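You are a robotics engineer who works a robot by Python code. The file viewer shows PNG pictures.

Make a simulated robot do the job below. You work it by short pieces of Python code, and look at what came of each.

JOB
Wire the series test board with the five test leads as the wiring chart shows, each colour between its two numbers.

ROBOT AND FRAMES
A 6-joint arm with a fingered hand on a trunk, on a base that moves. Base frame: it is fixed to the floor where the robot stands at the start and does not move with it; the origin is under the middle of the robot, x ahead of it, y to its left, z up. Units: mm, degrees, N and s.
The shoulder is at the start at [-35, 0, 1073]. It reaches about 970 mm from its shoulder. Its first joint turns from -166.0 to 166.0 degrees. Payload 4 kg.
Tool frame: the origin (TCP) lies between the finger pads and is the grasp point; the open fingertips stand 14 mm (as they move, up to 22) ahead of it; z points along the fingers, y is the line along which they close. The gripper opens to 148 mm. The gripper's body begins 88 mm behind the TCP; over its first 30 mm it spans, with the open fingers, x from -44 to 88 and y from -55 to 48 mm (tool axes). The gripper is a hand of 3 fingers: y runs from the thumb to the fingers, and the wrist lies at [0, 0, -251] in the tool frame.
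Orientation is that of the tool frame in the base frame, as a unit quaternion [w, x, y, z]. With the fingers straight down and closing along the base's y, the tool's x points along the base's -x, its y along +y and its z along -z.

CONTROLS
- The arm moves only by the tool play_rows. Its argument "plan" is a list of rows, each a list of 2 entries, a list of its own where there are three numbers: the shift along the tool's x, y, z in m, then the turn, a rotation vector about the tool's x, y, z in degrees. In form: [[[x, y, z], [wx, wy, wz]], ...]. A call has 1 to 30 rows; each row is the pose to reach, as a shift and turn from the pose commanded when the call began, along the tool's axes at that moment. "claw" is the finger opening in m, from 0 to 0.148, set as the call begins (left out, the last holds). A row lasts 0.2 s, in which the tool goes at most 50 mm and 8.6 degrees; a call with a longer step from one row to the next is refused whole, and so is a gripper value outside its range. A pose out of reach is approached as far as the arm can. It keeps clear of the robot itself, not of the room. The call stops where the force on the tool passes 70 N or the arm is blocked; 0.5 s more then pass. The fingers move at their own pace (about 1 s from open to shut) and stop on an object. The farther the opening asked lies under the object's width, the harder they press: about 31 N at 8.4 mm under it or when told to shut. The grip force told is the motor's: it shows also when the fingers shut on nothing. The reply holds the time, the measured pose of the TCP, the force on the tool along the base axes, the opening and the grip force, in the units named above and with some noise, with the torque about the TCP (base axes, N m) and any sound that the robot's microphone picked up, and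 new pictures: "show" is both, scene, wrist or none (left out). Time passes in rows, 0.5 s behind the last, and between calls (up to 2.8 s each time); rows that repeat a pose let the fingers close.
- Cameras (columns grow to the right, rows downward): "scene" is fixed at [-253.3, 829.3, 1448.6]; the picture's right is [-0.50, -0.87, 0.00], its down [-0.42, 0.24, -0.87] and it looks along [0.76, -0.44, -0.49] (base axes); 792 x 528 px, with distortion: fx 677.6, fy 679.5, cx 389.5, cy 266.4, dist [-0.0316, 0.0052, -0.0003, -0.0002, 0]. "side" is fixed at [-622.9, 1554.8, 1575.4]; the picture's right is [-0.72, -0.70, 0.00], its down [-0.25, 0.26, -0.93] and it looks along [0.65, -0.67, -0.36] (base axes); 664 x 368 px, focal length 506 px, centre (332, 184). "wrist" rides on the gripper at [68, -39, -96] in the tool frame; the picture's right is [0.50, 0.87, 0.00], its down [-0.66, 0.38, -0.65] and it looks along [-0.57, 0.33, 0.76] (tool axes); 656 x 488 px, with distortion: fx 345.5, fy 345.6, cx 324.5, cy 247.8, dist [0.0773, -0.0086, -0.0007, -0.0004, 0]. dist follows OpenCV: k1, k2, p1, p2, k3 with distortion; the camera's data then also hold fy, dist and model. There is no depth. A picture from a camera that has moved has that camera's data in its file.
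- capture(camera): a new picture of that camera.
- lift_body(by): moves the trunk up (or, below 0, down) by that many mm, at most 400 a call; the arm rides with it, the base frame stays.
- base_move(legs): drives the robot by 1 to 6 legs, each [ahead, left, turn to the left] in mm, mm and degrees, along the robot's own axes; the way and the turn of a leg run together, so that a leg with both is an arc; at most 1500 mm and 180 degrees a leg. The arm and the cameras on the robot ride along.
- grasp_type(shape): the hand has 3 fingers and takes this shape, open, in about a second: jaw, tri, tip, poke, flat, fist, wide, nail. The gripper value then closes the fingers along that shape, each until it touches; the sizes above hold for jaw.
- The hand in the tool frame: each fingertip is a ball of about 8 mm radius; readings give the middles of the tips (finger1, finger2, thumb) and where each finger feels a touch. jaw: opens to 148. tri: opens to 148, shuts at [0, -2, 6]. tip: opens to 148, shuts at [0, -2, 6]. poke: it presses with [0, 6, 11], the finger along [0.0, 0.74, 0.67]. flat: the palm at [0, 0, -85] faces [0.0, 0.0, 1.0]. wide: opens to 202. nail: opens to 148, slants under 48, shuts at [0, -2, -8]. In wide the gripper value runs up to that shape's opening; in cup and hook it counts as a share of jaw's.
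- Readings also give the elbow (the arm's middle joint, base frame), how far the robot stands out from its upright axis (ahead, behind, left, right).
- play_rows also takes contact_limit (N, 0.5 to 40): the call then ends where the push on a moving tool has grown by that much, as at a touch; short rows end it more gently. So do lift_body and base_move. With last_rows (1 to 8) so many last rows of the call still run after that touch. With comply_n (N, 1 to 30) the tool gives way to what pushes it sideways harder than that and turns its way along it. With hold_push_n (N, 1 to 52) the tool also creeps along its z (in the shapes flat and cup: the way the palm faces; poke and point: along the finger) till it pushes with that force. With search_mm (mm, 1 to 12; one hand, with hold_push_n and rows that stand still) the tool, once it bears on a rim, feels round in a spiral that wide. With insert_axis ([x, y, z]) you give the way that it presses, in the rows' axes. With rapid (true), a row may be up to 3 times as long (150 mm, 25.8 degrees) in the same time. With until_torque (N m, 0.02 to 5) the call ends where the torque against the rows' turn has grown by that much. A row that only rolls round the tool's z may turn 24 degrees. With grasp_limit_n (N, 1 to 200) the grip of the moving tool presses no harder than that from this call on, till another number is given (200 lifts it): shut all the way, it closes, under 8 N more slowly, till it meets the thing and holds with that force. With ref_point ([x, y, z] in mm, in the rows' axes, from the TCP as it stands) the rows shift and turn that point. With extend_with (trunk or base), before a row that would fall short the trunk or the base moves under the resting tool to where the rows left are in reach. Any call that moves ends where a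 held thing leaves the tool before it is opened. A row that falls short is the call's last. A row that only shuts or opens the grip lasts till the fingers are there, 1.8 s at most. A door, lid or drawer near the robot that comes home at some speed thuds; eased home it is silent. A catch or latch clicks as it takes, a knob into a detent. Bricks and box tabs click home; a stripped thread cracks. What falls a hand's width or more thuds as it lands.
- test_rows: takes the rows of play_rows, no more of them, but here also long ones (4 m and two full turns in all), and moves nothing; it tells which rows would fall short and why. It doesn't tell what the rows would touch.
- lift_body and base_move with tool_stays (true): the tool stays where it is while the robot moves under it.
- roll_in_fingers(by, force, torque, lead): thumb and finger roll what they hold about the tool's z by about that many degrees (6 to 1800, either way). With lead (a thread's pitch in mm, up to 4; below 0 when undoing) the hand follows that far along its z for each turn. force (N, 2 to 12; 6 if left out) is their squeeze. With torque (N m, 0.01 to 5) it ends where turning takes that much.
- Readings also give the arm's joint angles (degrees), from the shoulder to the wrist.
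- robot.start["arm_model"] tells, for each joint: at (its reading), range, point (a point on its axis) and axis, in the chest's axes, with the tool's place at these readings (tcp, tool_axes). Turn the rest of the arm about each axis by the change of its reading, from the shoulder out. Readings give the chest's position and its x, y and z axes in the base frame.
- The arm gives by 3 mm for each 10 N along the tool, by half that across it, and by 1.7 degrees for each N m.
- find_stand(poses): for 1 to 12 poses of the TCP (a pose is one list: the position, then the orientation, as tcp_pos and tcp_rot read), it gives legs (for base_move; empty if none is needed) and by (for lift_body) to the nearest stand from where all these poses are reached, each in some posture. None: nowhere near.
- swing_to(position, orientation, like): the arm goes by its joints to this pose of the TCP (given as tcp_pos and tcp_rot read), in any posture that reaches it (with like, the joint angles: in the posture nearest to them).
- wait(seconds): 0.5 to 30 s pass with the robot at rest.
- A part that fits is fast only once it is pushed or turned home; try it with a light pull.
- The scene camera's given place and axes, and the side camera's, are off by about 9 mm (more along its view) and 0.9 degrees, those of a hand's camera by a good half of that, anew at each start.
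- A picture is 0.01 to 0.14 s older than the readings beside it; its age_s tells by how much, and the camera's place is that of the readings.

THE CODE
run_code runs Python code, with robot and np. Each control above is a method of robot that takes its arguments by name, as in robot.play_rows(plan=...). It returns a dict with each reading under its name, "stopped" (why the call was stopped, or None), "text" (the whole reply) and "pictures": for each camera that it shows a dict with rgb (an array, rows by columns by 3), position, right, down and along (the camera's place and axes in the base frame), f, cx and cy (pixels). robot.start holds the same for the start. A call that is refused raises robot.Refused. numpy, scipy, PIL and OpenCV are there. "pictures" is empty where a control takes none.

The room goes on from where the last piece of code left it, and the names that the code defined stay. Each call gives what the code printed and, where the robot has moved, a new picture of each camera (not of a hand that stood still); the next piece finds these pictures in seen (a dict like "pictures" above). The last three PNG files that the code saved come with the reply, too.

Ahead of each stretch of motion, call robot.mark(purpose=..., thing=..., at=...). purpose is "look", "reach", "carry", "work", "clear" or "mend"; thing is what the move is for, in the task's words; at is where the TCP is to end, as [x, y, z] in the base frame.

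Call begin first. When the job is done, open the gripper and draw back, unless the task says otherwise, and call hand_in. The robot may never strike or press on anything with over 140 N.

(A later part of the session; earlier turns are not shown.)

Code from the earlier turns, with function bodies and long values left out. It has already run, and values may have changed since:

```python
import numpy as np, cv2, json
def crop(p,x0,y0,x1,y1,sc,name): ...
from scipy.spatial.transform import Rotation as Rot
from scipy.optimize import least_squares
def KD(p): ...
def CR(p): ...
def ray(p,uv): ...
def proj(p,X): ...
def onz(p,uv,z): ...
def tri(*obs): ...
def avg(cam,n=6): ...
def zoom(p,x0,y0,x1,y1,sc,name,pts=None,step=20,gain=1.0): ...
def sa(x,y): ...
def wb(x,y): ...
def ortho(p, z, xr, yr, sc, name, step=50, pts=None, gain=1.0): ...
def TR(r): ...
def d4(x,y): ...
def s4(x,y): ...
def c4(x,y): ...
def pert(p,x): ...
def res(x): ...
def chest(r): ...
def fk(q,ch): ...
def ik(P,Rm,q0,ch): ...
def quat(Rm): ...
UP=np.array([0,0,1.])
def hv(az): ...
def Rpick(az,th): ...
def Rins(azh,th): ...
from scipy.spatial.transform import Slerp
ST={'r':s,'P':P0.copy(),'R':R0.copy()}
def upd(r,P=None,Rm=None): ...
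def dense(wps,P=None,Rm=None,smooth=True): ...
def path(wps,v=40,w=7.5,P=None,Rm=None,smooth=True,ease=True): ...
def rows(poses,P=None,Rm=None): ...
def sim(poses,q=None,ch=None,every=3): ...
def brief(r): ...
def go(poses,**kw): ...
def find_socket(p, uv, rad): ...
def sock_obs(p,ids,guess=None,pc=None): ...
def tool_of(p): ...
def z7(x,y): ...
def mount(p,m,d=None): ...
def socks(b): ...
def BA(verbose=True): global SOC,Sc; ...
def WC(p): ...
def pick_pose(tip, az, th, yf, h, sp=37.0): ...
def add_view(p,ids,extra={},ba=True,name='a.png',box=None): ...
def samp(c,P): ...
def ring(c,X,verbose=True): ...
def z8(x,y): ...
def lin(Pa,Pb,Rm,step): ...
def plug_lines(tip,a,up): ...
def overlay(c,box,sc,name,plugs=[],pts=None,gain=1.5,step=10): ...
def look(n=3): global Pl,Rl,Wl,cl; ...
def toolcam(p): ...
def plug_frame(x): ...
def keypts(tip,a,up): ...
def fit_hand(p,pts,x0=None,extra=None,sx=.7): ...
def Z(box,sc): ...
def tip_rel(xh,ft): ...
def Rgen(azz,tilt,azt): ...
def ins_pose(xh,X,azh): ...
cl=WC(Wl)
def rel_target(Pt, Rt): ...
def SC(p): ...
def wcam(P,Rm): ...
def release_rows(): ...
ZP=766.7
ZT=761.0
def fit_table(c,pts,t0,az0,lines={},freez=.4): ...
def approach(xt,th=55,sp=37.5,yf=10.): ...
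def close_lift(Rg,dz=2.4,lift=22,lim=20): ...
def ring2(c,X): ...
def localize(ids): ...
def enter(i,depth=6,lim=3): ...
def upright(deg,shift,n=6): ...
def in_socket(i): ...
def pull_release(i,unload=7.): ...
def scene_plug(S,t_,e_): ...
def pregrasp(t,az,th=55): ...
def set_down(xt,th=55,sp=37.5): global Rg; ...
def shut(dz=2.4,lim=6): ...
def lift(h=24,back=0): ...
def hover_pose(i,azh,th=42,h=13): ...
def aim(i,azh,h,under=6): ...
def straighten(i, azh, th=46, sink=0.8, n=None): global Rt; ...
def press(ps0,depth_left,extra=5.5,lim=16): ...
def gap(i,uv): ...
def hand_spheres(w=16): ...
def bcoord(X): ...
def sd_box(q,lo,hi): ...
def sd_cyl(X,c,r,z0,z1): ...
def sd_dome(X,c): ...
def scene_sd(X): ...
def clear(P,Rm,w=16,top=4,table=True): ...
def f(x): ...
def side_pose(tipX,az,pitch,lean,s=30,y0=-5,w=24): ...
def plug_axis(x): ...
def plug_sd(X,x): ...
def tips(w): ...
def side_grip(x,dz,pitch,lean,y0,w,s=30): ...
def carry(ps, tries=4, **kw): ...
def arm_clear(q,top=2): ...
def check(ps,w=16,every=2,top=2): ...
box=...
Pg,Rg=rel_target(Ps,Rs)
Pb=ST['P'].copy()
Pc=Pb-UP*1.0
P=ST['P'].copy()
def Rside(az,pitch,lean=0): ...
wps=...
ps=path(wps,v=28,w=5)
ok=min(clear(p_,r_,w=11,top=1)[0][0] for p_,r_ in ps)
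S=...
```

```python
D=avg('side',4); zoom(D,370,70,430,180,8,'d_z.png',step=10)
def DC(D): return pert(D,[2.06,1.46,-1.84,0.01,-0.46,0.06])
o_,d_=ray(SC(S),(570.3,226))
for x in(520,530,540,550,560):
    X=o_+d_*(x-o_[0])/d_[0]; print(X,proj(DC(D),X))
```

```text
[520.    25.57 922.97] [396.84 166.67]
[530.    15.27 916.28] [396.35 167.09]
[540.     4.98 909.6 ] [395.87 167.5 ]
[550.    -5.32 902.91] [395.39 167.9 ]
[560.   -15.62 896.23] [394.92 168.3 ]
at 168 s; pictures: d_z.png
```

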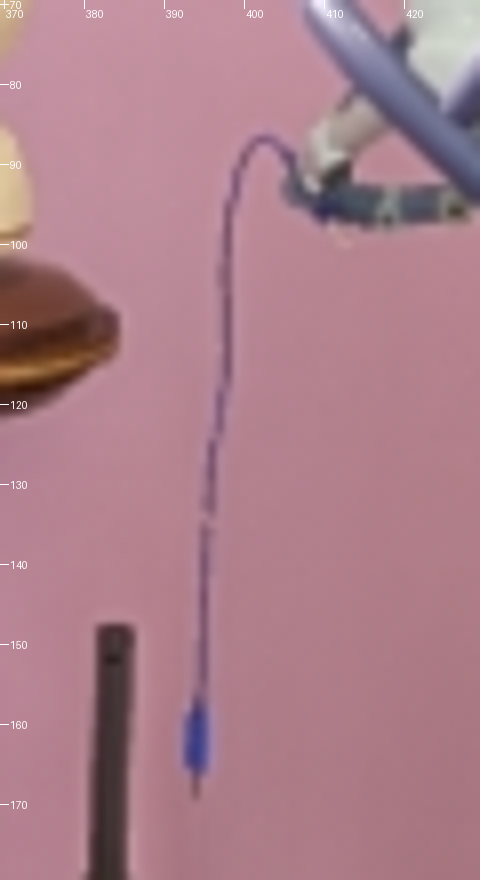

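```python
wA=[(np.array([405,55,1240.]),Rside(190,50)),(np.array([340,210,1238.]),Rside(218,38)),(np.array([308,335,1195.]),Rside(250,22)),(np.array([303,362,1135.]),Rside(260,14))]
psA=path(wA,v=26,w=5); print(len(psA)); o=check(psA,w=11,every=3)
wB=[(np.array([308,385,1085.]),Rside(260,12)),(np.array([330,455,1000.]),Rside(258,8)),(np.array([368,495,895.]),Rside(258,4)),(np.array([380,452,808.]),Rside(260,1)),(np.array([378,440,783.]),Rside(260,1))]
psB=path(wB,v=24,w=5,P=psA[-1][0],Rm=psA[-1][1]); print(len(psB)); o=check(psA+psB,w=11,every=4)
print(robot.test_rows(plan=rows(psA))['text'][:200])
```

```text
22
0 [ 473.   14. 1226.] [ 45. -13.  85.  47.  62.  39.] dq2 [(87.2, 'fan', 'th'), (242.5, 'wall', 'f1')] [(255, 'fan', 'fore')] 
3 [ 415.   50. 1238.] [ 52. -19.  89.  53.  75.  30.] dq5 [(119.6, 'fan', 'th'), (293.4, 'wall', 'f1')] [(290, 'motor', 'upper')] 
6 [ 380.  115. 1239.] [ 50. -23.  89.  51.  85.  26.] dq3 [(131.6, 'fan', 'f1'), (317.1, 'wall', 'f1')] [(290, 'motor', 'upper')] 
9 [ 351.  185. 1238.] [ 40. -26.  88.  46.  91.  26.] dq4 [(155.3, 'fan', 'f1'), (334.1, 'wall', 'f1')] [(290, 'motor', 'upper')] 
12 [ 331.  243. 1227.] [ 22. -26.  86.  35.  92.  29.] dq7 [(182.7, 'fan', 'f1'), (335.8, 'wall', 'f1')] [(280, 'fan', 'fore')] 
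15 [ 319.  294. 1209.] [  1. -25.  85.  23.  91.  33.] dq7 [(208.3, 'fan', 'f2'), (335.2, 'wall', 'f1')] [(259, 'fan', 'fore')] 
18 [ 307.  341. 1182.] [-18. -21.  84.  13.  92.  36.] dq5 [(217.8, 'fan', 'f2'), (336.5, 'wall', 'f1')] [(247, 'fan', 'fore')] 
21 [ 303.  362. 1135.] [-26. -18.  89.   6.  89.  36.] dq1 [(221.8, 'fan', 'f2'), (302.0, 'dome1', 'f2')] [(245, 'fan', 'fore')] 
20
0 [ 473.   14. 1226.] [ 45. -13.  85.  47.  62.  39.] dq2 [(87.2, 'fan', 'th'), (242.5, 'wall', 'f1')] [(255, 'fan', 'fore')] 
4 [ 400.   70. 1240.] [ 53. -21.  89.  54.  79.  28.] dq4 [(127.2, 'fan', 'th'), (304.8, 'wall', 'f1')] [(290, 'motor', 'upper')] 
8 [ 360.  161. 1239.] [ 44. -25.  88.  48.  90.  26.] dq3 [(145.0, 'fan', 'f1'), (329.0, 'wall', 'f1')] [(290, 'motor', 'upper')] 
12 [ 331.  243. 1227.] [ 22. -26.  86.  35.  92.  29.] dq7 [(182.7, 'fan', 'f1'), (335.8, 'wall', 'f1')] [(280, 'fan', 'fore')] 
16 [ 314.  311. 1203.] [ -6. -23.  84.  19.  92.  35.] dq7 [(212.0, 'fan', 'f2'), (335.5, 'wall', 'f1')] [(255, 'fan', 'fore')] 
20 [ 304.  358. 1143.] [-25. -19.  89.   7.  90.  36.] dq3 [(220.4, 'fan', 'f2'), (308.8, 'dome1', 'f2')] [(244, 'fan', 'fore')] 
24 [ 307.  382. 1092.] [-30. -17.  95.   3.  83.  39.] dq3 [(223.4, 'fan', 'palm'), (264.0, 'dome1', 'f2')] [(250, 'fan', 'fore')] 
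28 [ 324.  436. 1023.] [-38.  -9.  99.  -2.  73.  48.] dq2 [(215.9, 'dome1', 'f2'), (235.1, 'plug8', 'f1')] [(246, 'fan', 'fore')] 
32 [349. 475. 947.] [-40.   1.  99.  -5.  65.  53.] dq3 [(162.1, 'plug7', 'f1'), (164.8, 'plug8', 'f1')] [(246, 'fan', 'fore')] 
36 [372. 480. 865.] [-38.   9. 101.  -7.  57.  52.] dq2 [(92.8, 'plate', 'f1'), (101.7, 'plug7', 'f1')] [(232, 'stator', 'fore')] 
40 [379. 443. 790.] [-33.  13. 108.  -9.  47.  48.] dq3 [(47.6, 'dome1', 'f2'), (54.9, 'plate', 'f1')] [(179, 'plug8', 'fore')] 
41 [378. 440. 783.] [-33.  14. 109.  -9.  46.  48.] dq1 [(41.6, 'dome1', 'f2'), (52.6, 'plate', 'f1')] [(174, 'plug8', 'fore')] 
would fall short: row 4, 5, 6, 7, 8, 9, 10, 11, 12, 13, 14, 15, 16, 17, 18, 19, 20, 21 (row 4: the arm would meet the robot's body; short by 16.0 mm and 2.0 degrees; another posture of the arm reaches
at 168 s; pictures: scene, wrist, side
```

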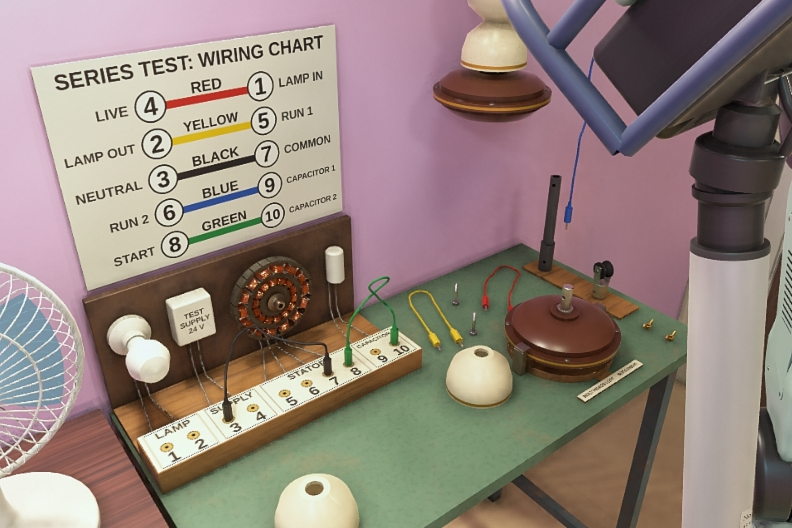

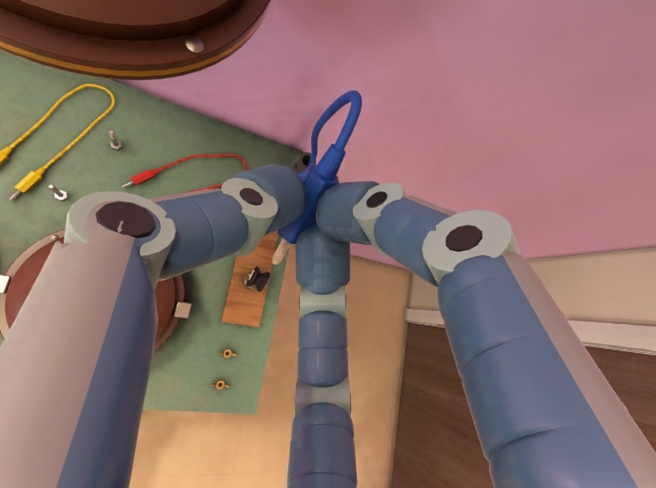

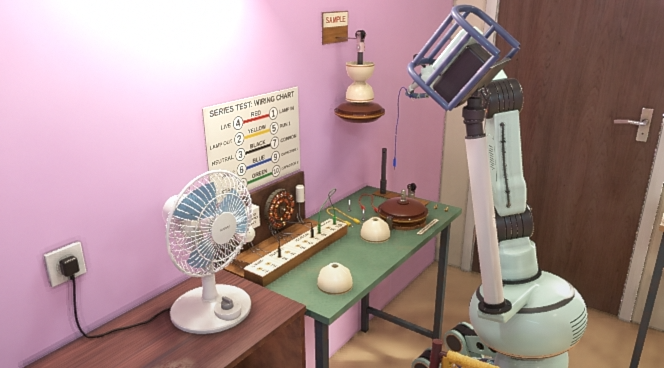

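```python
wA=[(np.array([432,50,1250.]),Rside(188,32)),(np.array([392,190,1255.]),Rside(215,18)),(np.array([335,325,1205.]),Rside(248,8)),(np.array([308,362,1140.]),Rside(260,4))]
psA=path(wA,v=24,w=5); print(len(psA)); o=check(psA,w=11,every=2)
print(robot.test_rows(plan=rows(psA))['text'][:300])
wB=[(np.array([310,385,1088.]),Rside(260,3)),(np.array([330,455,1000.]),Rside(258,2)),(np.array([368,495,895.]),Rside(258,1)),(np.array([380,452,808.]),Rside(260,1)),(np.array([378,440,783.]),Rside(260,1))]
psB=path(wB,v=24,w=5,P=psA[-1][0],Rm=psA[-1][1])
print(robot.test_rows(plan=rows((psA+psB)[1::2]))['text'][:300])
```

```text
23
0 [ 476.   13. 1227.] [ 44. -12.  83.  45.  62.  42.] dq3 [(86.0, 'fan', 'th'), (239.0, 'wall', 'f1')] [(249, 'fan', 'fore')] 
2 [ 458.   29. 1237.] [ 43. -11.  75.  38.  74.  46.] dq6 [(95.8, 'fan', 'th'), (254.3, 'wall', 'f1')] [(248, 'fan', 'fore')] 
4 [ 436.   48. 1247.] [41. -8. 66. 32. 87. 49.] dq6 [(109.5, 'fan', 'th'), (271.6, 'wall', 'f1')] [(246, 'fan', 'fore')] 
6 [ 421.   88. 1251.] [35. -8. 62. 28. 94. 49.] dq3 [(110.1, 'fan', 'f1'), (273.2, 'wall', 'f1')] [(237, 'fan', 'fore')] 
8 [ 408.  132. 1253.] [27. -8. 59. 24. 99. 48.] dq4 [(111.7, 'fan', 'f1'), (272.2, 'wall', 'f1')] [(227, 'fan', 'fore')] 
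10 [ 396.  176. 1254.] [ 17.  -8.  56.  19. 104.  48.] dq5 [(117.8, 'fan', 'f1'), (272.3, 'wall', 'f1')] [(214, 'fan', 'fore')] 
12 [ 381.  217. 1245.] [  7.  -9.  58.  14. 106.  47.] dq5 [(137.1, 'fan', 'f1'), (277.2, 'wall', 'f1')] [(211, 'fan', 'fore')] 
14 [ 365.  254. 1231.] [ -3. -10.  62.   9. 105.  45.] dq5 [(158.2, 'fan', 'f1'), (285.5, 'wall', 'f1')] [(215, 'fan', 'fore')] 
16 [ 349.  292. 1217.] [-14. -11.  65.   4. 105.  45.] dq5 [(184.2, 'fan', 'f2'), (295.1, 'wall', 'f1')] [(222, 'fan', 'fore')] 
18 [ 332.  328. 1198.] [-24. -11.  69.   0. 104.  44.] dq5 [(199.5, 'fan', 'f2'), (307.0, 'wall', 'f1')] [(234, 'fan', 'fore')] 
20 [ 317.  350. 1161.] [-31. -13.  78.  -3.  99.  43.] dq4 [(210.4, 'fan', 'f2'), (314.7, 'wall', 'wrist')] [(246, 'fan', 'fore')] 
22 [ 308.  362. 1140.] [-34. -13.  83.  -4.  97.  42.] dq1 [(219.7, 'fan', 'f2'), (307.3, 'dome1', 'f2')] [(256, 'fan', 'fore')] 
every row is in reach
fingertips at the last pose, as now bent (base frame): [[315.0, 366.0, 1136.0], [313.0, 353.0, 1136.0], [294.0, 365.0, 1134.0]]
every row is in reach
fingertips at the last pose, as now bent (base frame): [[386.0, 447.0, 786.0], [385.0, 434.0, 786.0], [366.0, 447.0, 785.0]]
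at 168 s; pictures: scene, wrist, side
```

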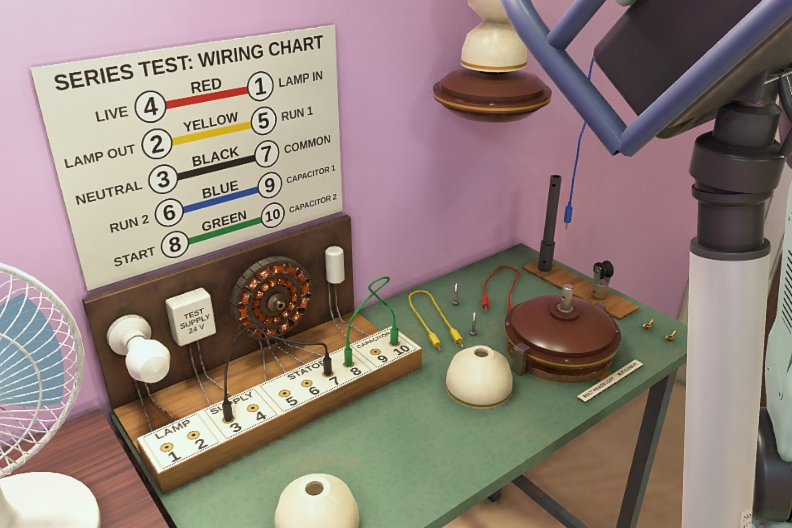

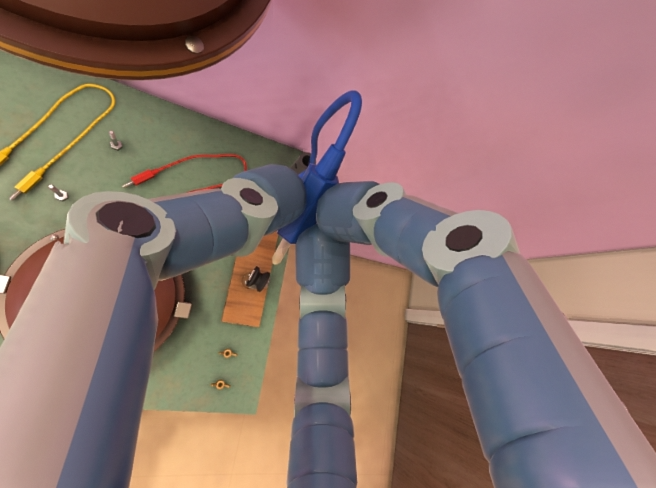

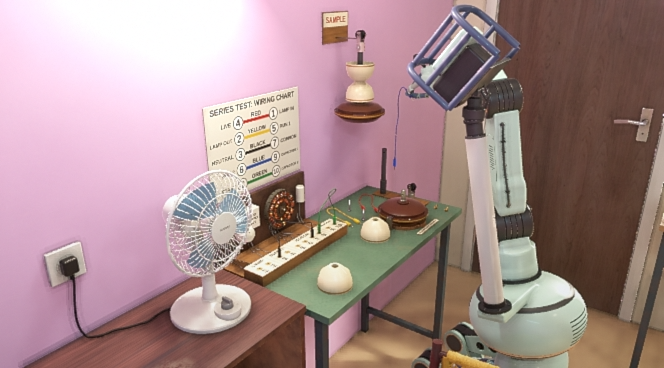

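```python
robot.mark(purpose='carry',thing='blue test lead, to open bench for a new grip',at=[378,440,777])
r=go(psA)
S=avg('scene',2); zoom(S,300,60,600,520,3,'s_z.png',step=20)
```

```text
stopped None | time 172.5 | tcp_pos [308.5, 363.0, 1138.9] | tcp_rot [-0.022, 0.768, 0.64, 0.025] | ft_force [-0.9, 0.5, -0.3] | wrist_torque [0.01, 0.01, 0.0] | width 10.4 | grip_force 4.4 | fingertips [[3.8, 5.2, 4.9], [-8.8, 5.7, 4.1], [-0.2, -15.1, 6.2]] | touch [[1.3, 2.7, 9.5], None, [-0.1, -9.9, 9.1]] | joint angles [-34.1, -12.9, 0.0, 82.2, -4.5, 97.1, 42.9] | joints allow a turn about the tool's z of [130.0, -210.0] | trunk travel left (down, up) [-76.0, 241.0] | robot x, y, heading [0.9, 197.0, -0.4] | chest position [-55.9, 199.7, 929.5]
at 173 s; pictures: scene, wrist, side, s_z.png
```

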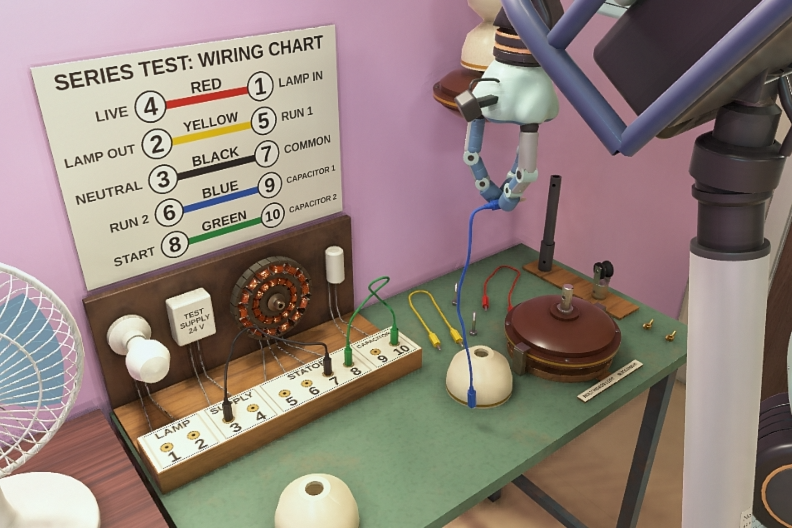

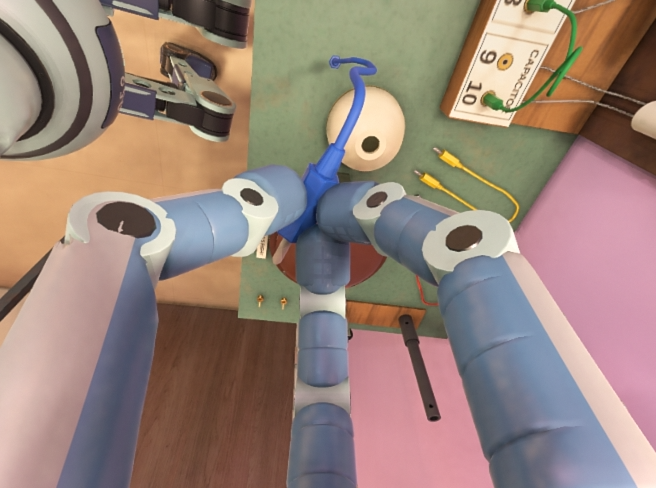

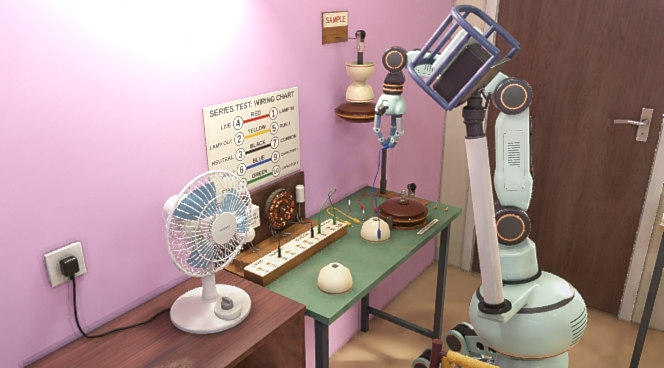

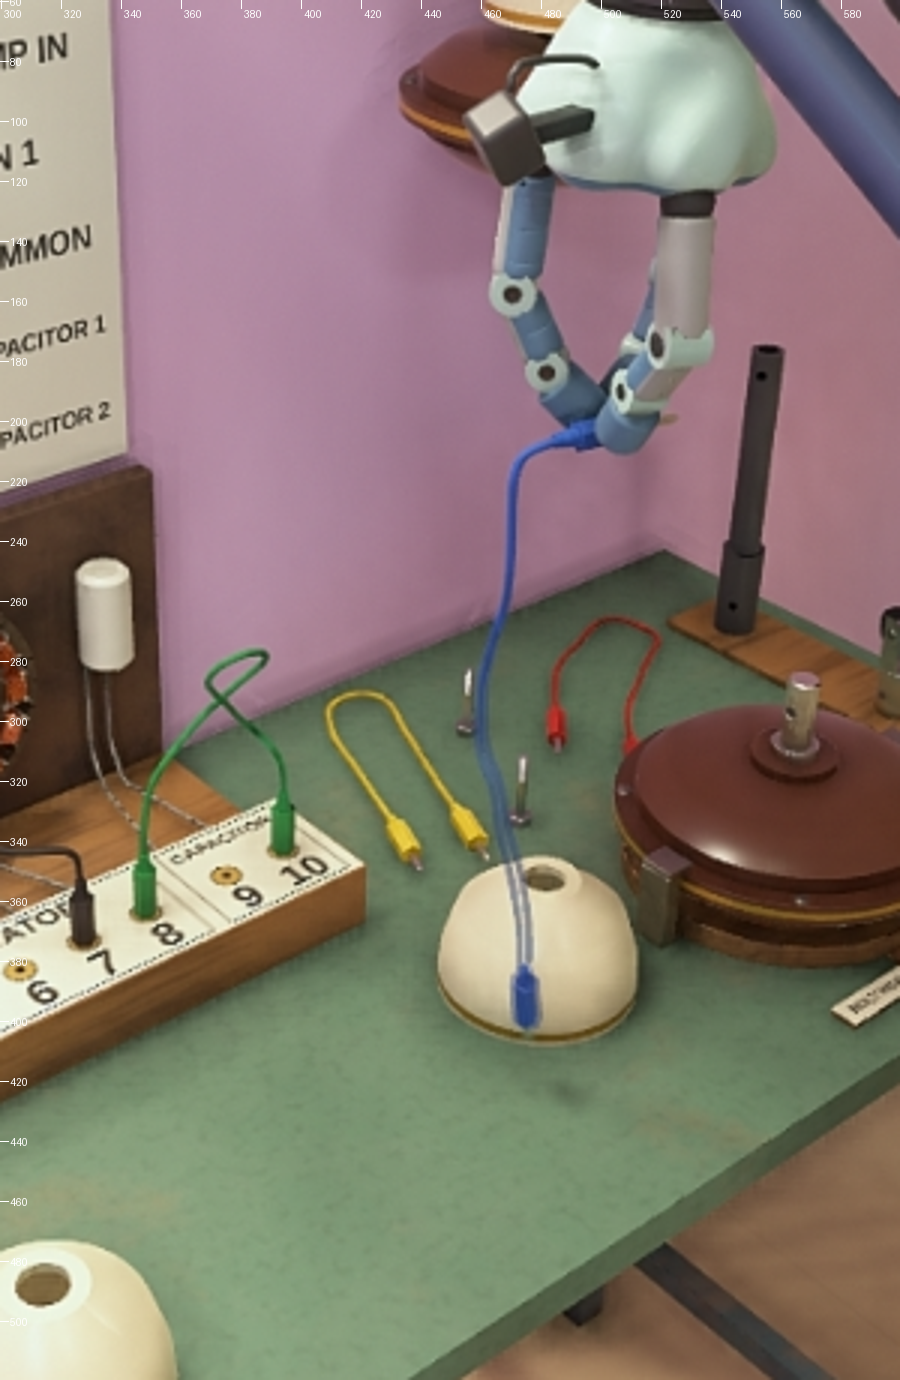

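```python
print(tri((SC(seen['scene']),(472,413)),(WC(seen['wrist']),(334,63))))
wB=[(np.array([310,385,1088.]),Rside(260,3)),(np.array([330,455,1000.]),Rside(258,2)),(np.array([368,495,895.]),Rside(258,1)),(np.array([380,452,810.]),Rside(260,1)),(np.array([378,440,783.]),Rside(260,1))]
psB=path(wB,v=22,w=5); print(len(psB))
r=go(psB)
look()
S=avg('scene',3); zoom(S,230,330,560,520,5,'s_z.png',step=20)
```

```text
(array([336.34, 357.61, 779.11]), [0.8, 0.8])
21
stopped None | time 180.6 | tcp_pos [378.6, 440.1, 784.2] | tcp_rot [-0.006, 0.768, 0.64, 0.007] | ft_force [0.3, 1.1, 0.5] | wrist_torque [0.0, -0.01, 0.03] | width 10.4 | grip_force 4.3 | fingertips [[3.8, 5.2, 4.9], [-10.3, 6.0, 4.2], [-0.2, -15.1, 6.2]] | touch [[1.6, 2.3, 10.9], None, [-0.1, -10.5, 8.5]] | joint angles [-32.9, 14.0, 0.0, 108.3, -8.7, 46.4, 48.4] | joints allow a turn about the tool's z of [120.0, -220.0] | trunk travel left (down, up) [-76.0, 241.0] | robot x, y, heading [0.9, 197.0, -0.4] | chest position [-55.9, 199.6, 929.5]
tool [378.51 439.99 784.5 ] cmd [378. 440. 783.] tips [[384.3, 442.9, 779.7], [382.6, 428.9, 780.1], [363.6, 442.6, 778.3]]
at 181 s; pictures: scene, wrist, side, s_z.png
```

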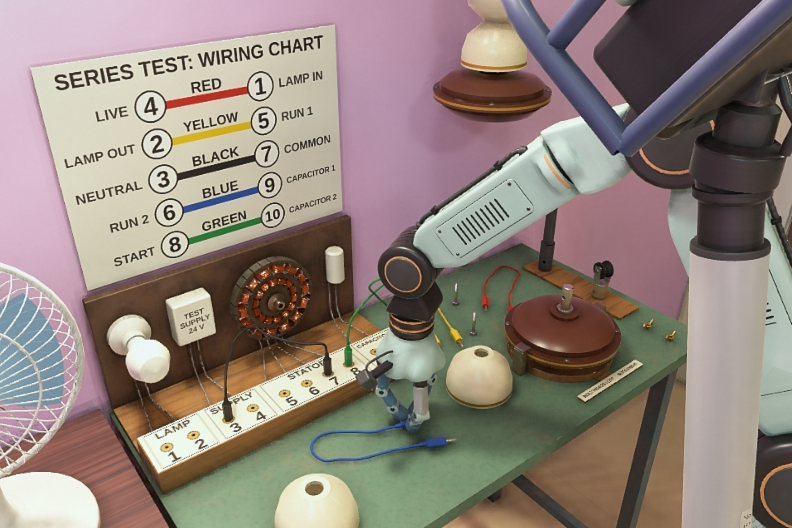

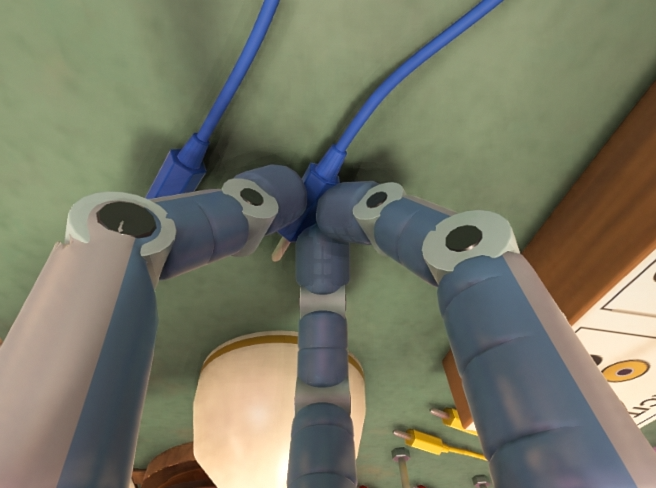

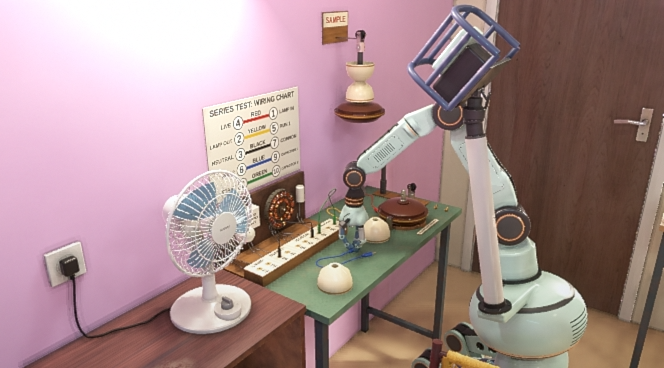

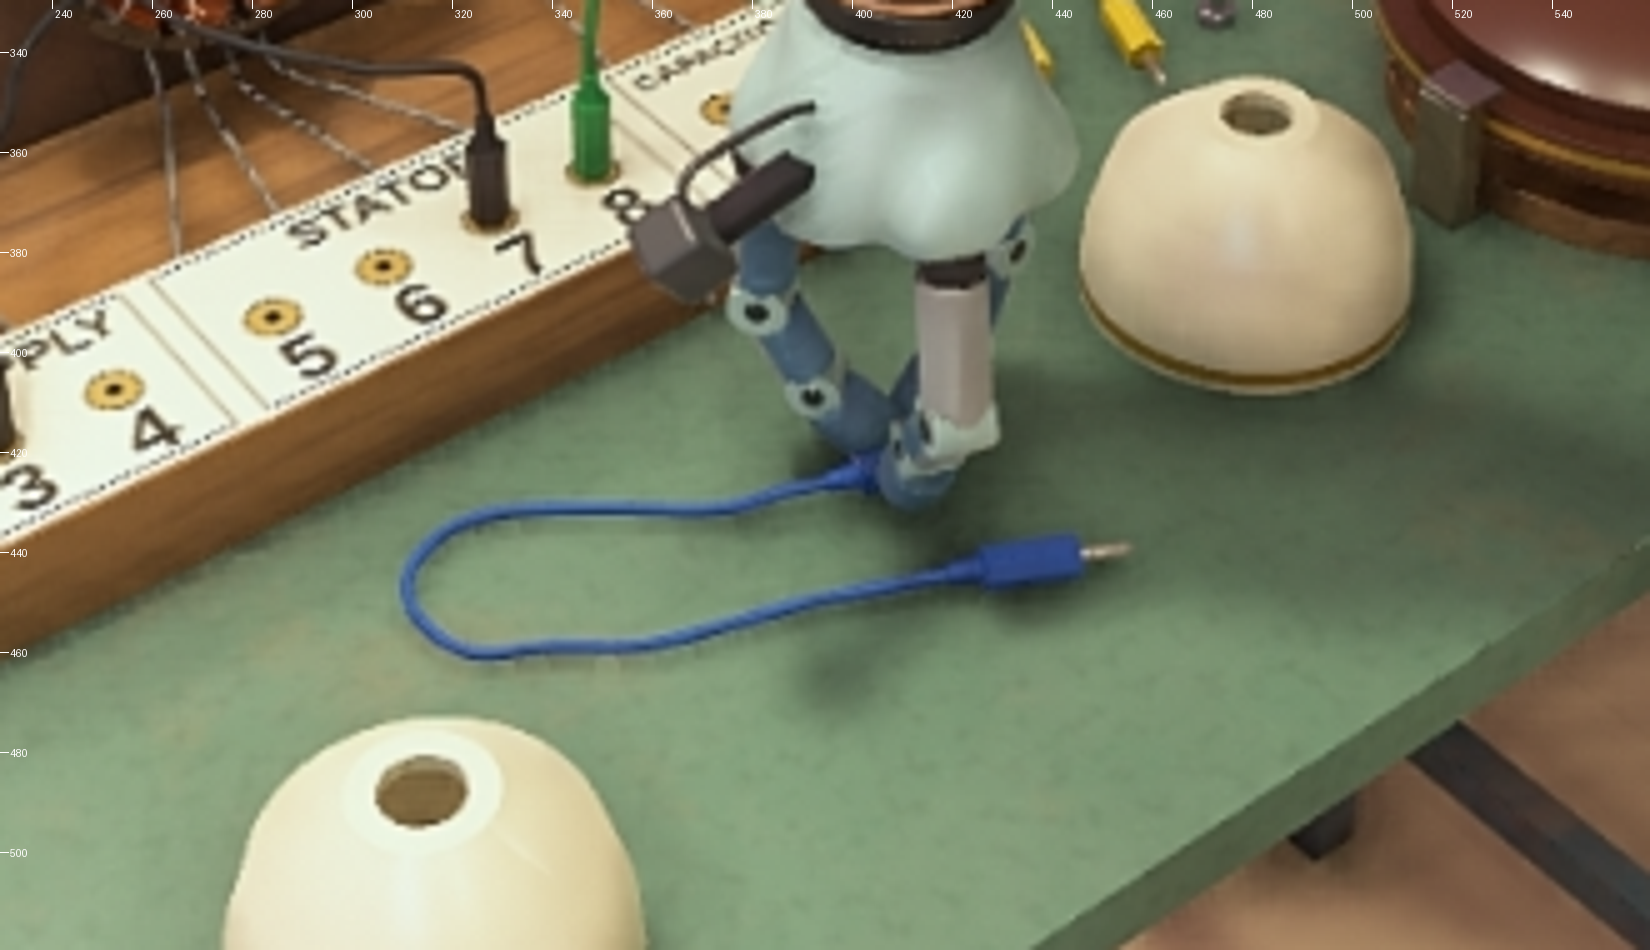

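```python
def regrip_path(dz,az,Cc,th=50):
    P0=ST['P'].copy(); R0=ST['R']; Pd=P0-UP*dz
    t=np.r_[Cc,ZP]+hv(az)*30; Pp,Rq=pregrasp(t,az,th)
    sl=Slerp([0,1],Rot.from_matrix(np.array([R0,Rq])))
    ps0=[(Pd,R0),(Pd+UP*1.5,R0),(Pd+UP*7,R0)]
    return lin(P0,Pd,R0,2.7),ps0+path([(Pd+[0,2,28],sl(.15).as_matrix()),(Pp+(Pd-Pp)*[.27,.27,0]+UP*6,sl(.65).as_matrix()),(Pp,Rq)],v=16,w=7.5,P=ps0[-1][0],Rm=R0),t
az=-108
pd,ps,t=regrip_path(8.,az,(374,441))
o=check(pd+ps,w=24,every=4)
ok=min(clear(p_,r_,w=24,top=1)[0][0] for p_,r_ in ps); print(ok,max(q[5] for q,_ in o))
if ok>10 and max(q[5] for q,_ in o)<114:
    r=go(pd)
    robot.mark(purpose='reach',thing='first plug of the blue test lead',at=pick_pose(t,az,50,8,8,37.5)[0].tolist())
    r=go(ps,claw=0.026)
    look()
    box=(240,60,440,260); overlay(cl,box,6,'w.png',plugs=[(t,hv(az),UP)])
```

```text
0 [378. 440. 780.] [-33.  14. 109.  -9.  45.  48.] dq1 [(38.2, 'dome1', 'f2'), (49.8, 'plate', 'f1')] [(172, 'plug8', 'fore')] 
4 [378. 440. 776.] [-33.  14. 109.  -9.  45.  48.] dq0 [(37.0, 'dome1', 'f2'), (48.5, 'plate', 'f1')] [(169, 'plug8', 'fore')] 
8 [378. 443. 802.] [-34.  17. 100.  -8.  60.  36.] dq7 [(58.1, 'dome1', 'f2'), (58.3, 'plate', 'f1')] [(167, 'stator', 'fore')] 
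12 [381. 456. 811.] [-37.  29.  82. -12.  83.  16.] dq5 [(48.6, 'plate', 'f2'), (60.5, 'plug7', 'palm')] [(116, 'stator', 'fore')] 
16 [384. 468. 814.] [-42.  40.  68. -20. 101.  -4.] dq5 [(31.2, 'plate', 'f2'), (44.2, 'plug7', 'f2')] [(82, 'stator', 'fore')] 
20 [385. 474. 810.] [-46.  47.  61. -28. 110. -21.] dq2 [(16.8, 'plate', 'f2'), (41.8, 'plug7', 'f2')] [(51, 'lamp', 'fore')] 
16.8 109.59145948778352
stopped None | time 181.8 | tcp_pos [378.7, 441.4, 777.5] | tcp_rot [-0.006, 0.768, 0.64, 0.007] | ft_force [-0.8, 1.1, 3.3] | wrist_torque [0.01, 0.01, 0.03] | width 10.4 | grip_force 4.3 | fingertips [[3.0, 4.5, 5.4], [-10.3, 6.0, 4.2], [-0.2, -15.1, 6.2]] | touch [[0.7, 2.5, 8.7], None, [-0.7, -10.2, 8.0]] | joint angles [-32.8, 14.7, 0.0, 108.6, -8.9, 45.4, 48.6] | joints allow a turn about the tool's z of [120.0, -220.0] | trunk travel left (down, up) [-76.0, 241.0] | robot x, y, heading [0.9, 197.0, -0.4] | chest position [-56.8, 196.9, 929.5]
stopped None | time 186.4 | tcp_pos [385.9, 473.7, 810.3] | tcp_rot [-0.067, 0.143, 0.895, -0.418] | ft_force [-0.2, 0.9, 0.2] | wrist_torque [-0.03, 0.02, 0.01] | width 26.5 | grip_force 0.1 | fingertips [[17.8, 10.2, 6.2], [-18.1, 11.5, 6.8], [-0.1, -21.2, 5.7]] | joint angles [-45.7, 47.5, 0.0, 60.2, -28.5, 110.3, -21.1] | joints allow a turn about the tool's z of [190.0, -150.0] | trunk travel left (down, up) [-76.0, 241.0] | robot x, y, heading [0.9, 197.0, -0.4] | chest position [-56.4, 197.1, 929.4]
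tool [385.7  475.1  810.22] cmd [384.73 474.03 810.41] tips [[369.4, 482.4, 798.4], [403.6, 471.5, 797.1], [380.1, 458.0, 822.8]]
at 186 s; pictures: scene, wrist, side, w.png
```

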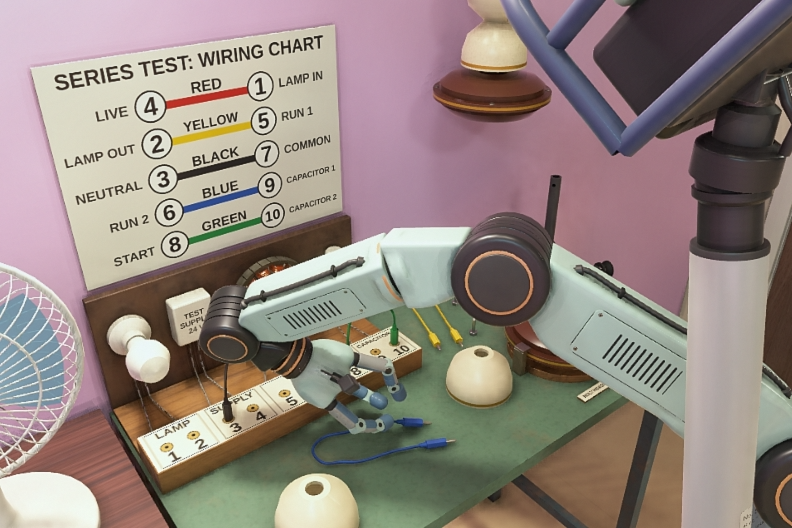

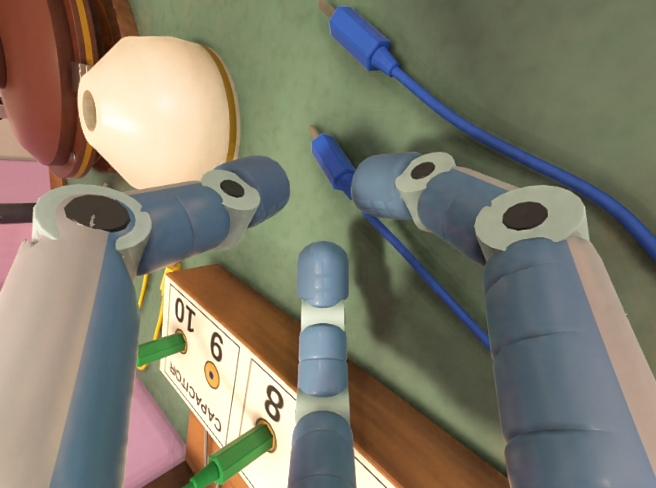

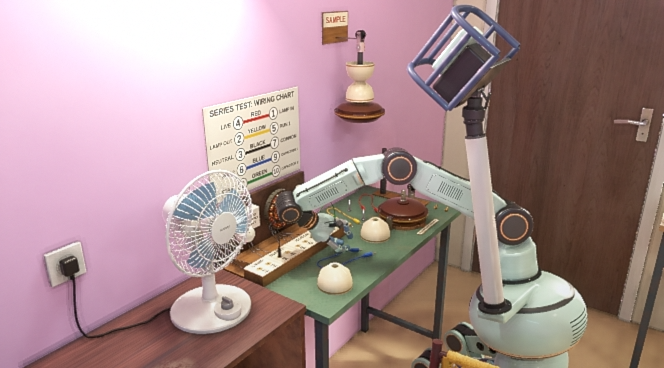

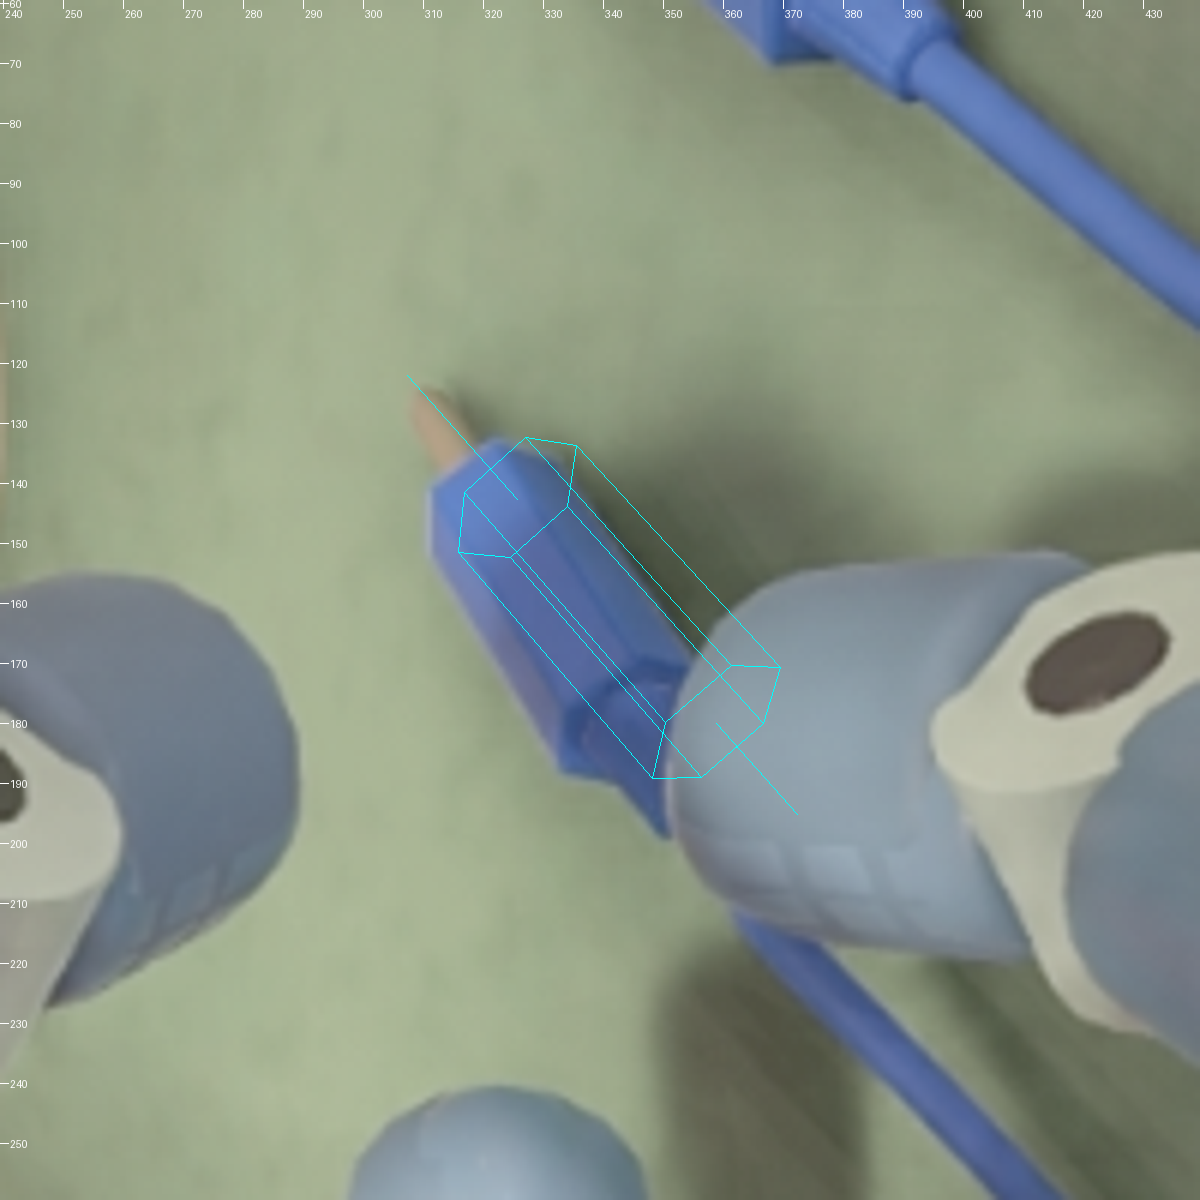

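```python
S=avg('scene',6); zoom(S,300,390,470,475,9,'s_z.png',step=10,gain=1.2)
def fit_free(obs,x0,zt=True):
    # x: tip xyz, heading, pitch (nose down), roll
    def fr(x):
        t_,a_=plug_axis(x); up=np.cross(np.cross(a_,UP),a_); up/=np.linalg.norm(up); return t_,a_,Rot.from_rotvec(np.radians(x[5])*a_).apply(up)
    def f(x):
        K=keypts(*fr(x)); r=[]
        for c_,pts,sg in obs:
            for k,uv in pts.items(): r+=list((proj(c_,K[k])-uv)/sg)
        low=min(K['T'][2]-2,(K['T']-fr(x)[1]*14.6)[2]-5.6)
        return np.r_[r,(low-ZT)/.6,x[5]/25]
    o=least_squares(f,x0); print('fit',o.x.round(1),'res',o.fun.round(1)); return o.x,fr(o.x)
z=Z(box,6)
xf,fr=fit_free([(cl,dict(T=z(428,403),F0=z(433,487),F1=z(490,440),F2=z(535,447),Fm=z(432,551),Bm=z(560,772),B0=z(566,712),B1=z(640,660)),.6)],np.r_[t,-108,10,0])
overlay(cl,box,6,'w.png',plugs=[fr])
print(proj(SC(S),[fr[0],fr[0]-fr[1]*16.4,fr[0]-fr[1]*43.5,fr[0]-fr[1]*53.8]))
```

```text
fit [ 366.   409.8  762.9 -108.7   12.3   -3.1] res [-1.6 -1.2 -1.7  0.6 -0.3 -0.6  4.4  1.7 -0.7  0.2  1.2 -0.1  0.  -0.1 -1.4 -0.5 -0.4 -0.1]
[[431.01 421.56]
 [420.4  421.18]
 [402.67 420.54]
 [395.86 420.29]]
at 186 s; pictures: s_z.png, w.png
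```

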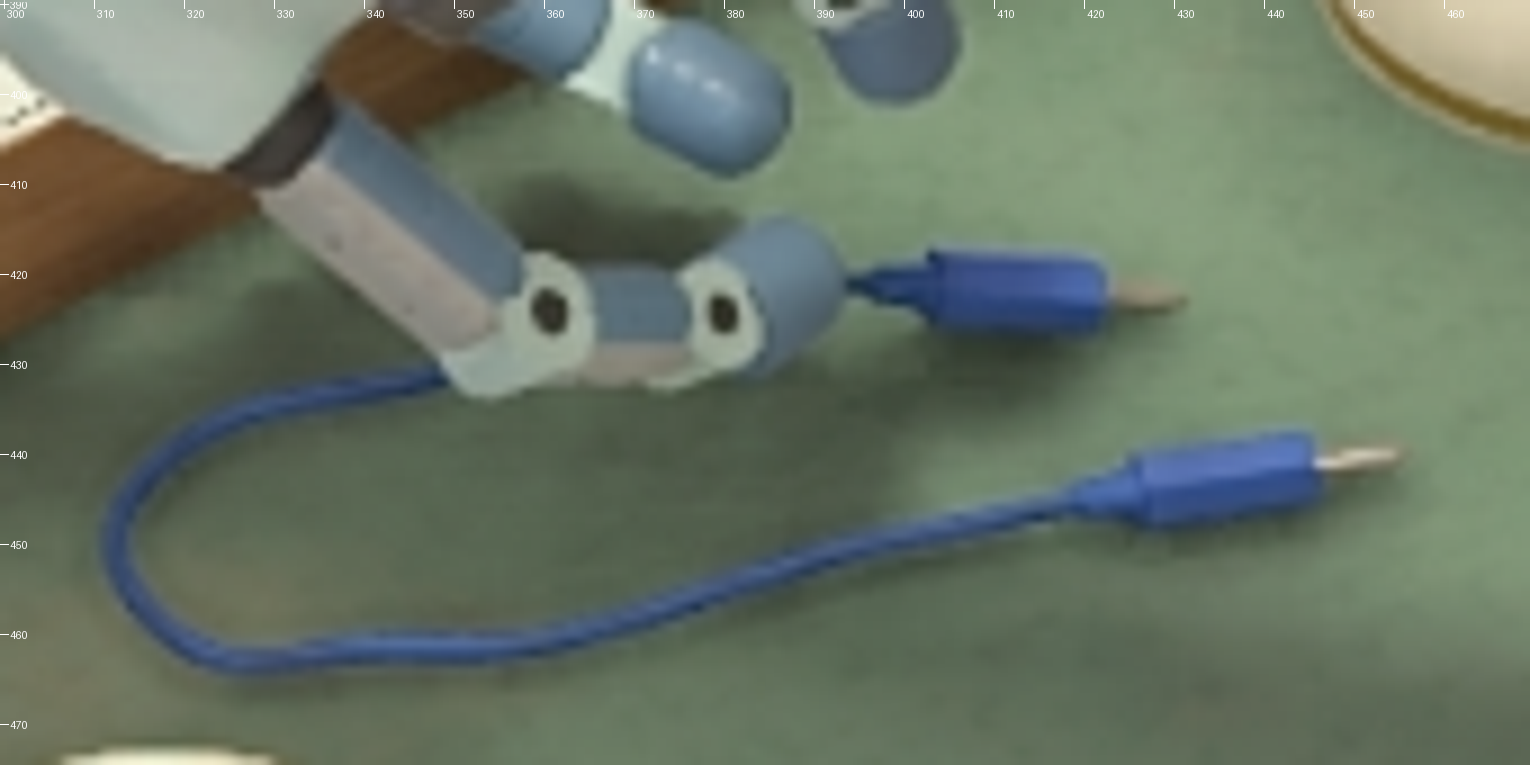

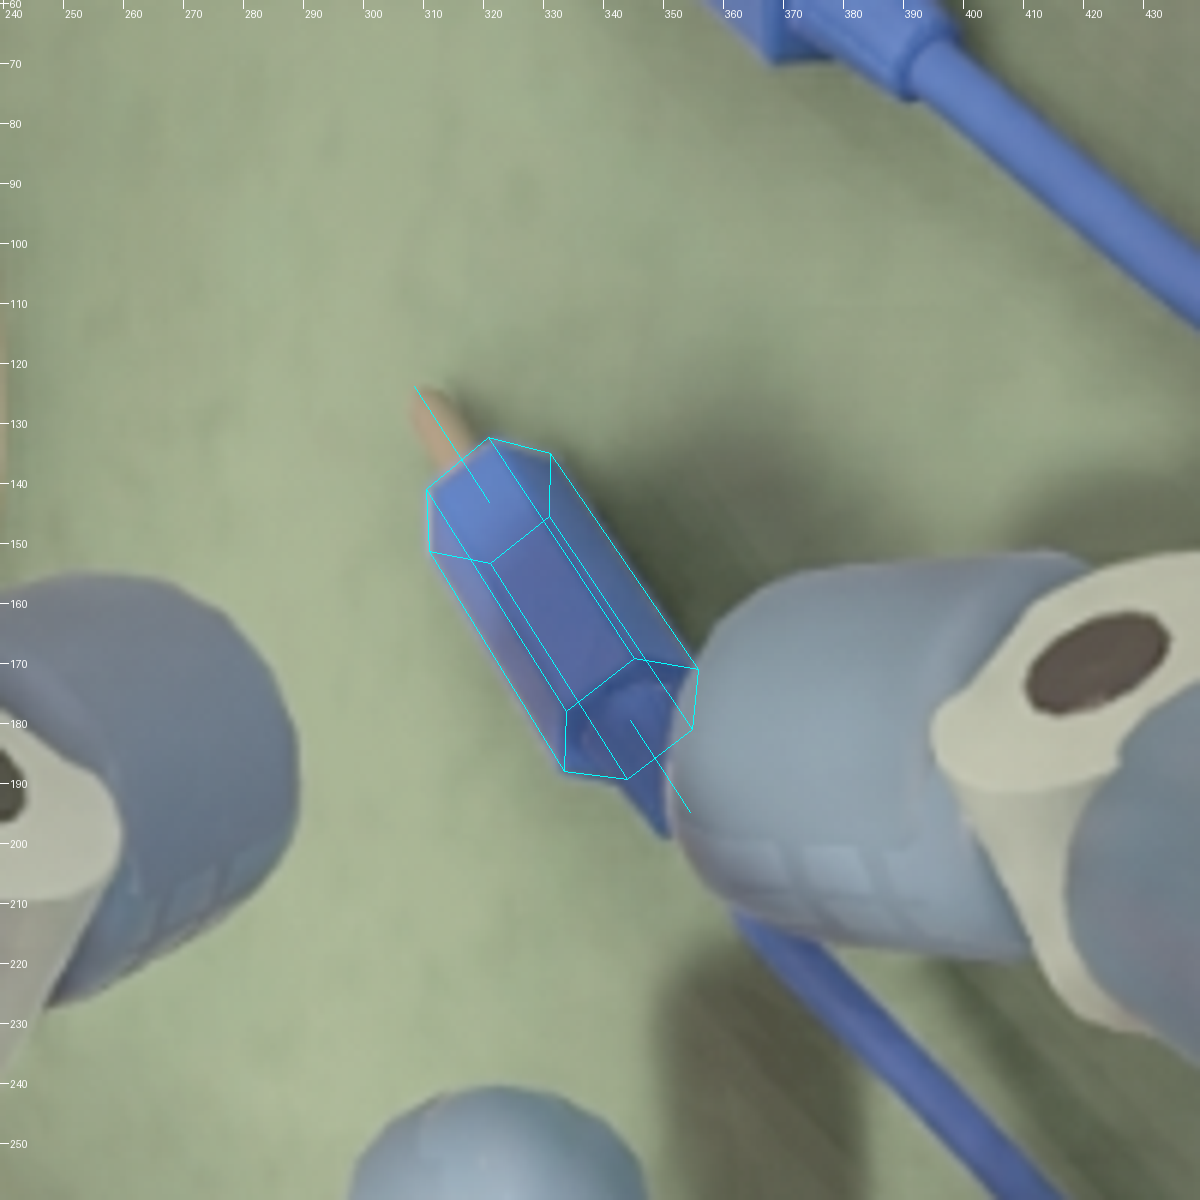

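```python
def pinch(xt,th=48,sp=37.):
    global Rg
    Pg,Rg=approach(xt,th=th,sp=sp,yf=8.)
    ps=path([(Pg-Rg[:,2]*10+UP*12,Rg),(Pg-Rg[:,2]*3+UP*6,Rg),(Pg+UP*2.5,Rg)],v=9,w=6)
    r=go(ps,claw=0.018)
    return go(lin(ST['P'],Pg-UP*3.5,Rg,0.8),contact_limit=3.5)
print(clear(*pick_pose(xf[:3],xf[3],48,8,8,36.5),w=18))
r=pinch(xf,48,36.5)
look(); overlay(cl,(240,100,440,300),5,'w.png',plugs=[fr])
```

```text
[(20.8, 'plate', 'f2'), (45.1, 'plug7', 'palm'), (55.3, 'plug8', 'f2'), (58.7, 'plug3', 'wrist')]
stopped None | time 188.2 | tcp_pos [378.8, 442.8, 782.2] | tcp_rot [-0.067, 0.147, 0.9, -0.404] | ft_force [0.3, 0.5, 0.1] | wrist_torque [-0.01, 0.01, 0.01] | width 16.4 | grip_force 0.0 | fingertips [[14.5, 7.8, 6.1], [-14.6, 7.7, 6.6], [0.1, -17.2, 5.7]] | joint angles [-43.4, 43.6, 0.0, 71.7, -27.8, 101.1, -18.8] | joints allow a turn about the tool's z of [190.0, -150.0] | trunk travel left (down, up) [-76.0, 241.0] | robot x, y, heading [0.9, 197.0, -0.4] | chest position [-56.5, 197.0, 929.4]
stopped stopped in row 8: the force on the tool changed by as much as was asked; the commanded pose now lies on the row's line, as far along as the tool got | time 190.5 | tcp_pos [378.7, 442.3, 777.5] | tcp_rot [-0.067, 0.147, 0.901, -0.403] | ft_force [0.8, 0.0, 2.1] | wrist_torque [-0.03, 0.01, -0.01] | width 18.6 | grip_force 0.0 | fingertips [[15.1, 8.1, 5.4], [-16.0, 8.3, 4.4], [0.1, -17.2, 5.7]] | touch [[17.4, 14.2, 11.2], [-17.0, 14.8, 10.0], None] | joint angles [-43.4, 44.0, 0.0, 71.6, -27.8, 100.8, -18.7] | joints allow a turn about the tool's z of [190.0, -150.0] | trunk travel left (down, up) [-76.0, 241.0] | robot x, y, heading [0.9, 197.0, -0.4] | chest position [-56.6, 196.9, 929.4] | stopped in row 8 the force on the tool changed by as much as was asked;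 the commanded pose now lies on the row's line, as far along as the tool got
tool [377.17 443.85 777.94] cmd [378.7 442.3 777.5] tips [[363.3, 449.9, 768.3], [393.1, 440.9, 768.8], [372.1, 429.0, 787.0]]
at 190 s; pictures: scene, wrist, side, w.png
```

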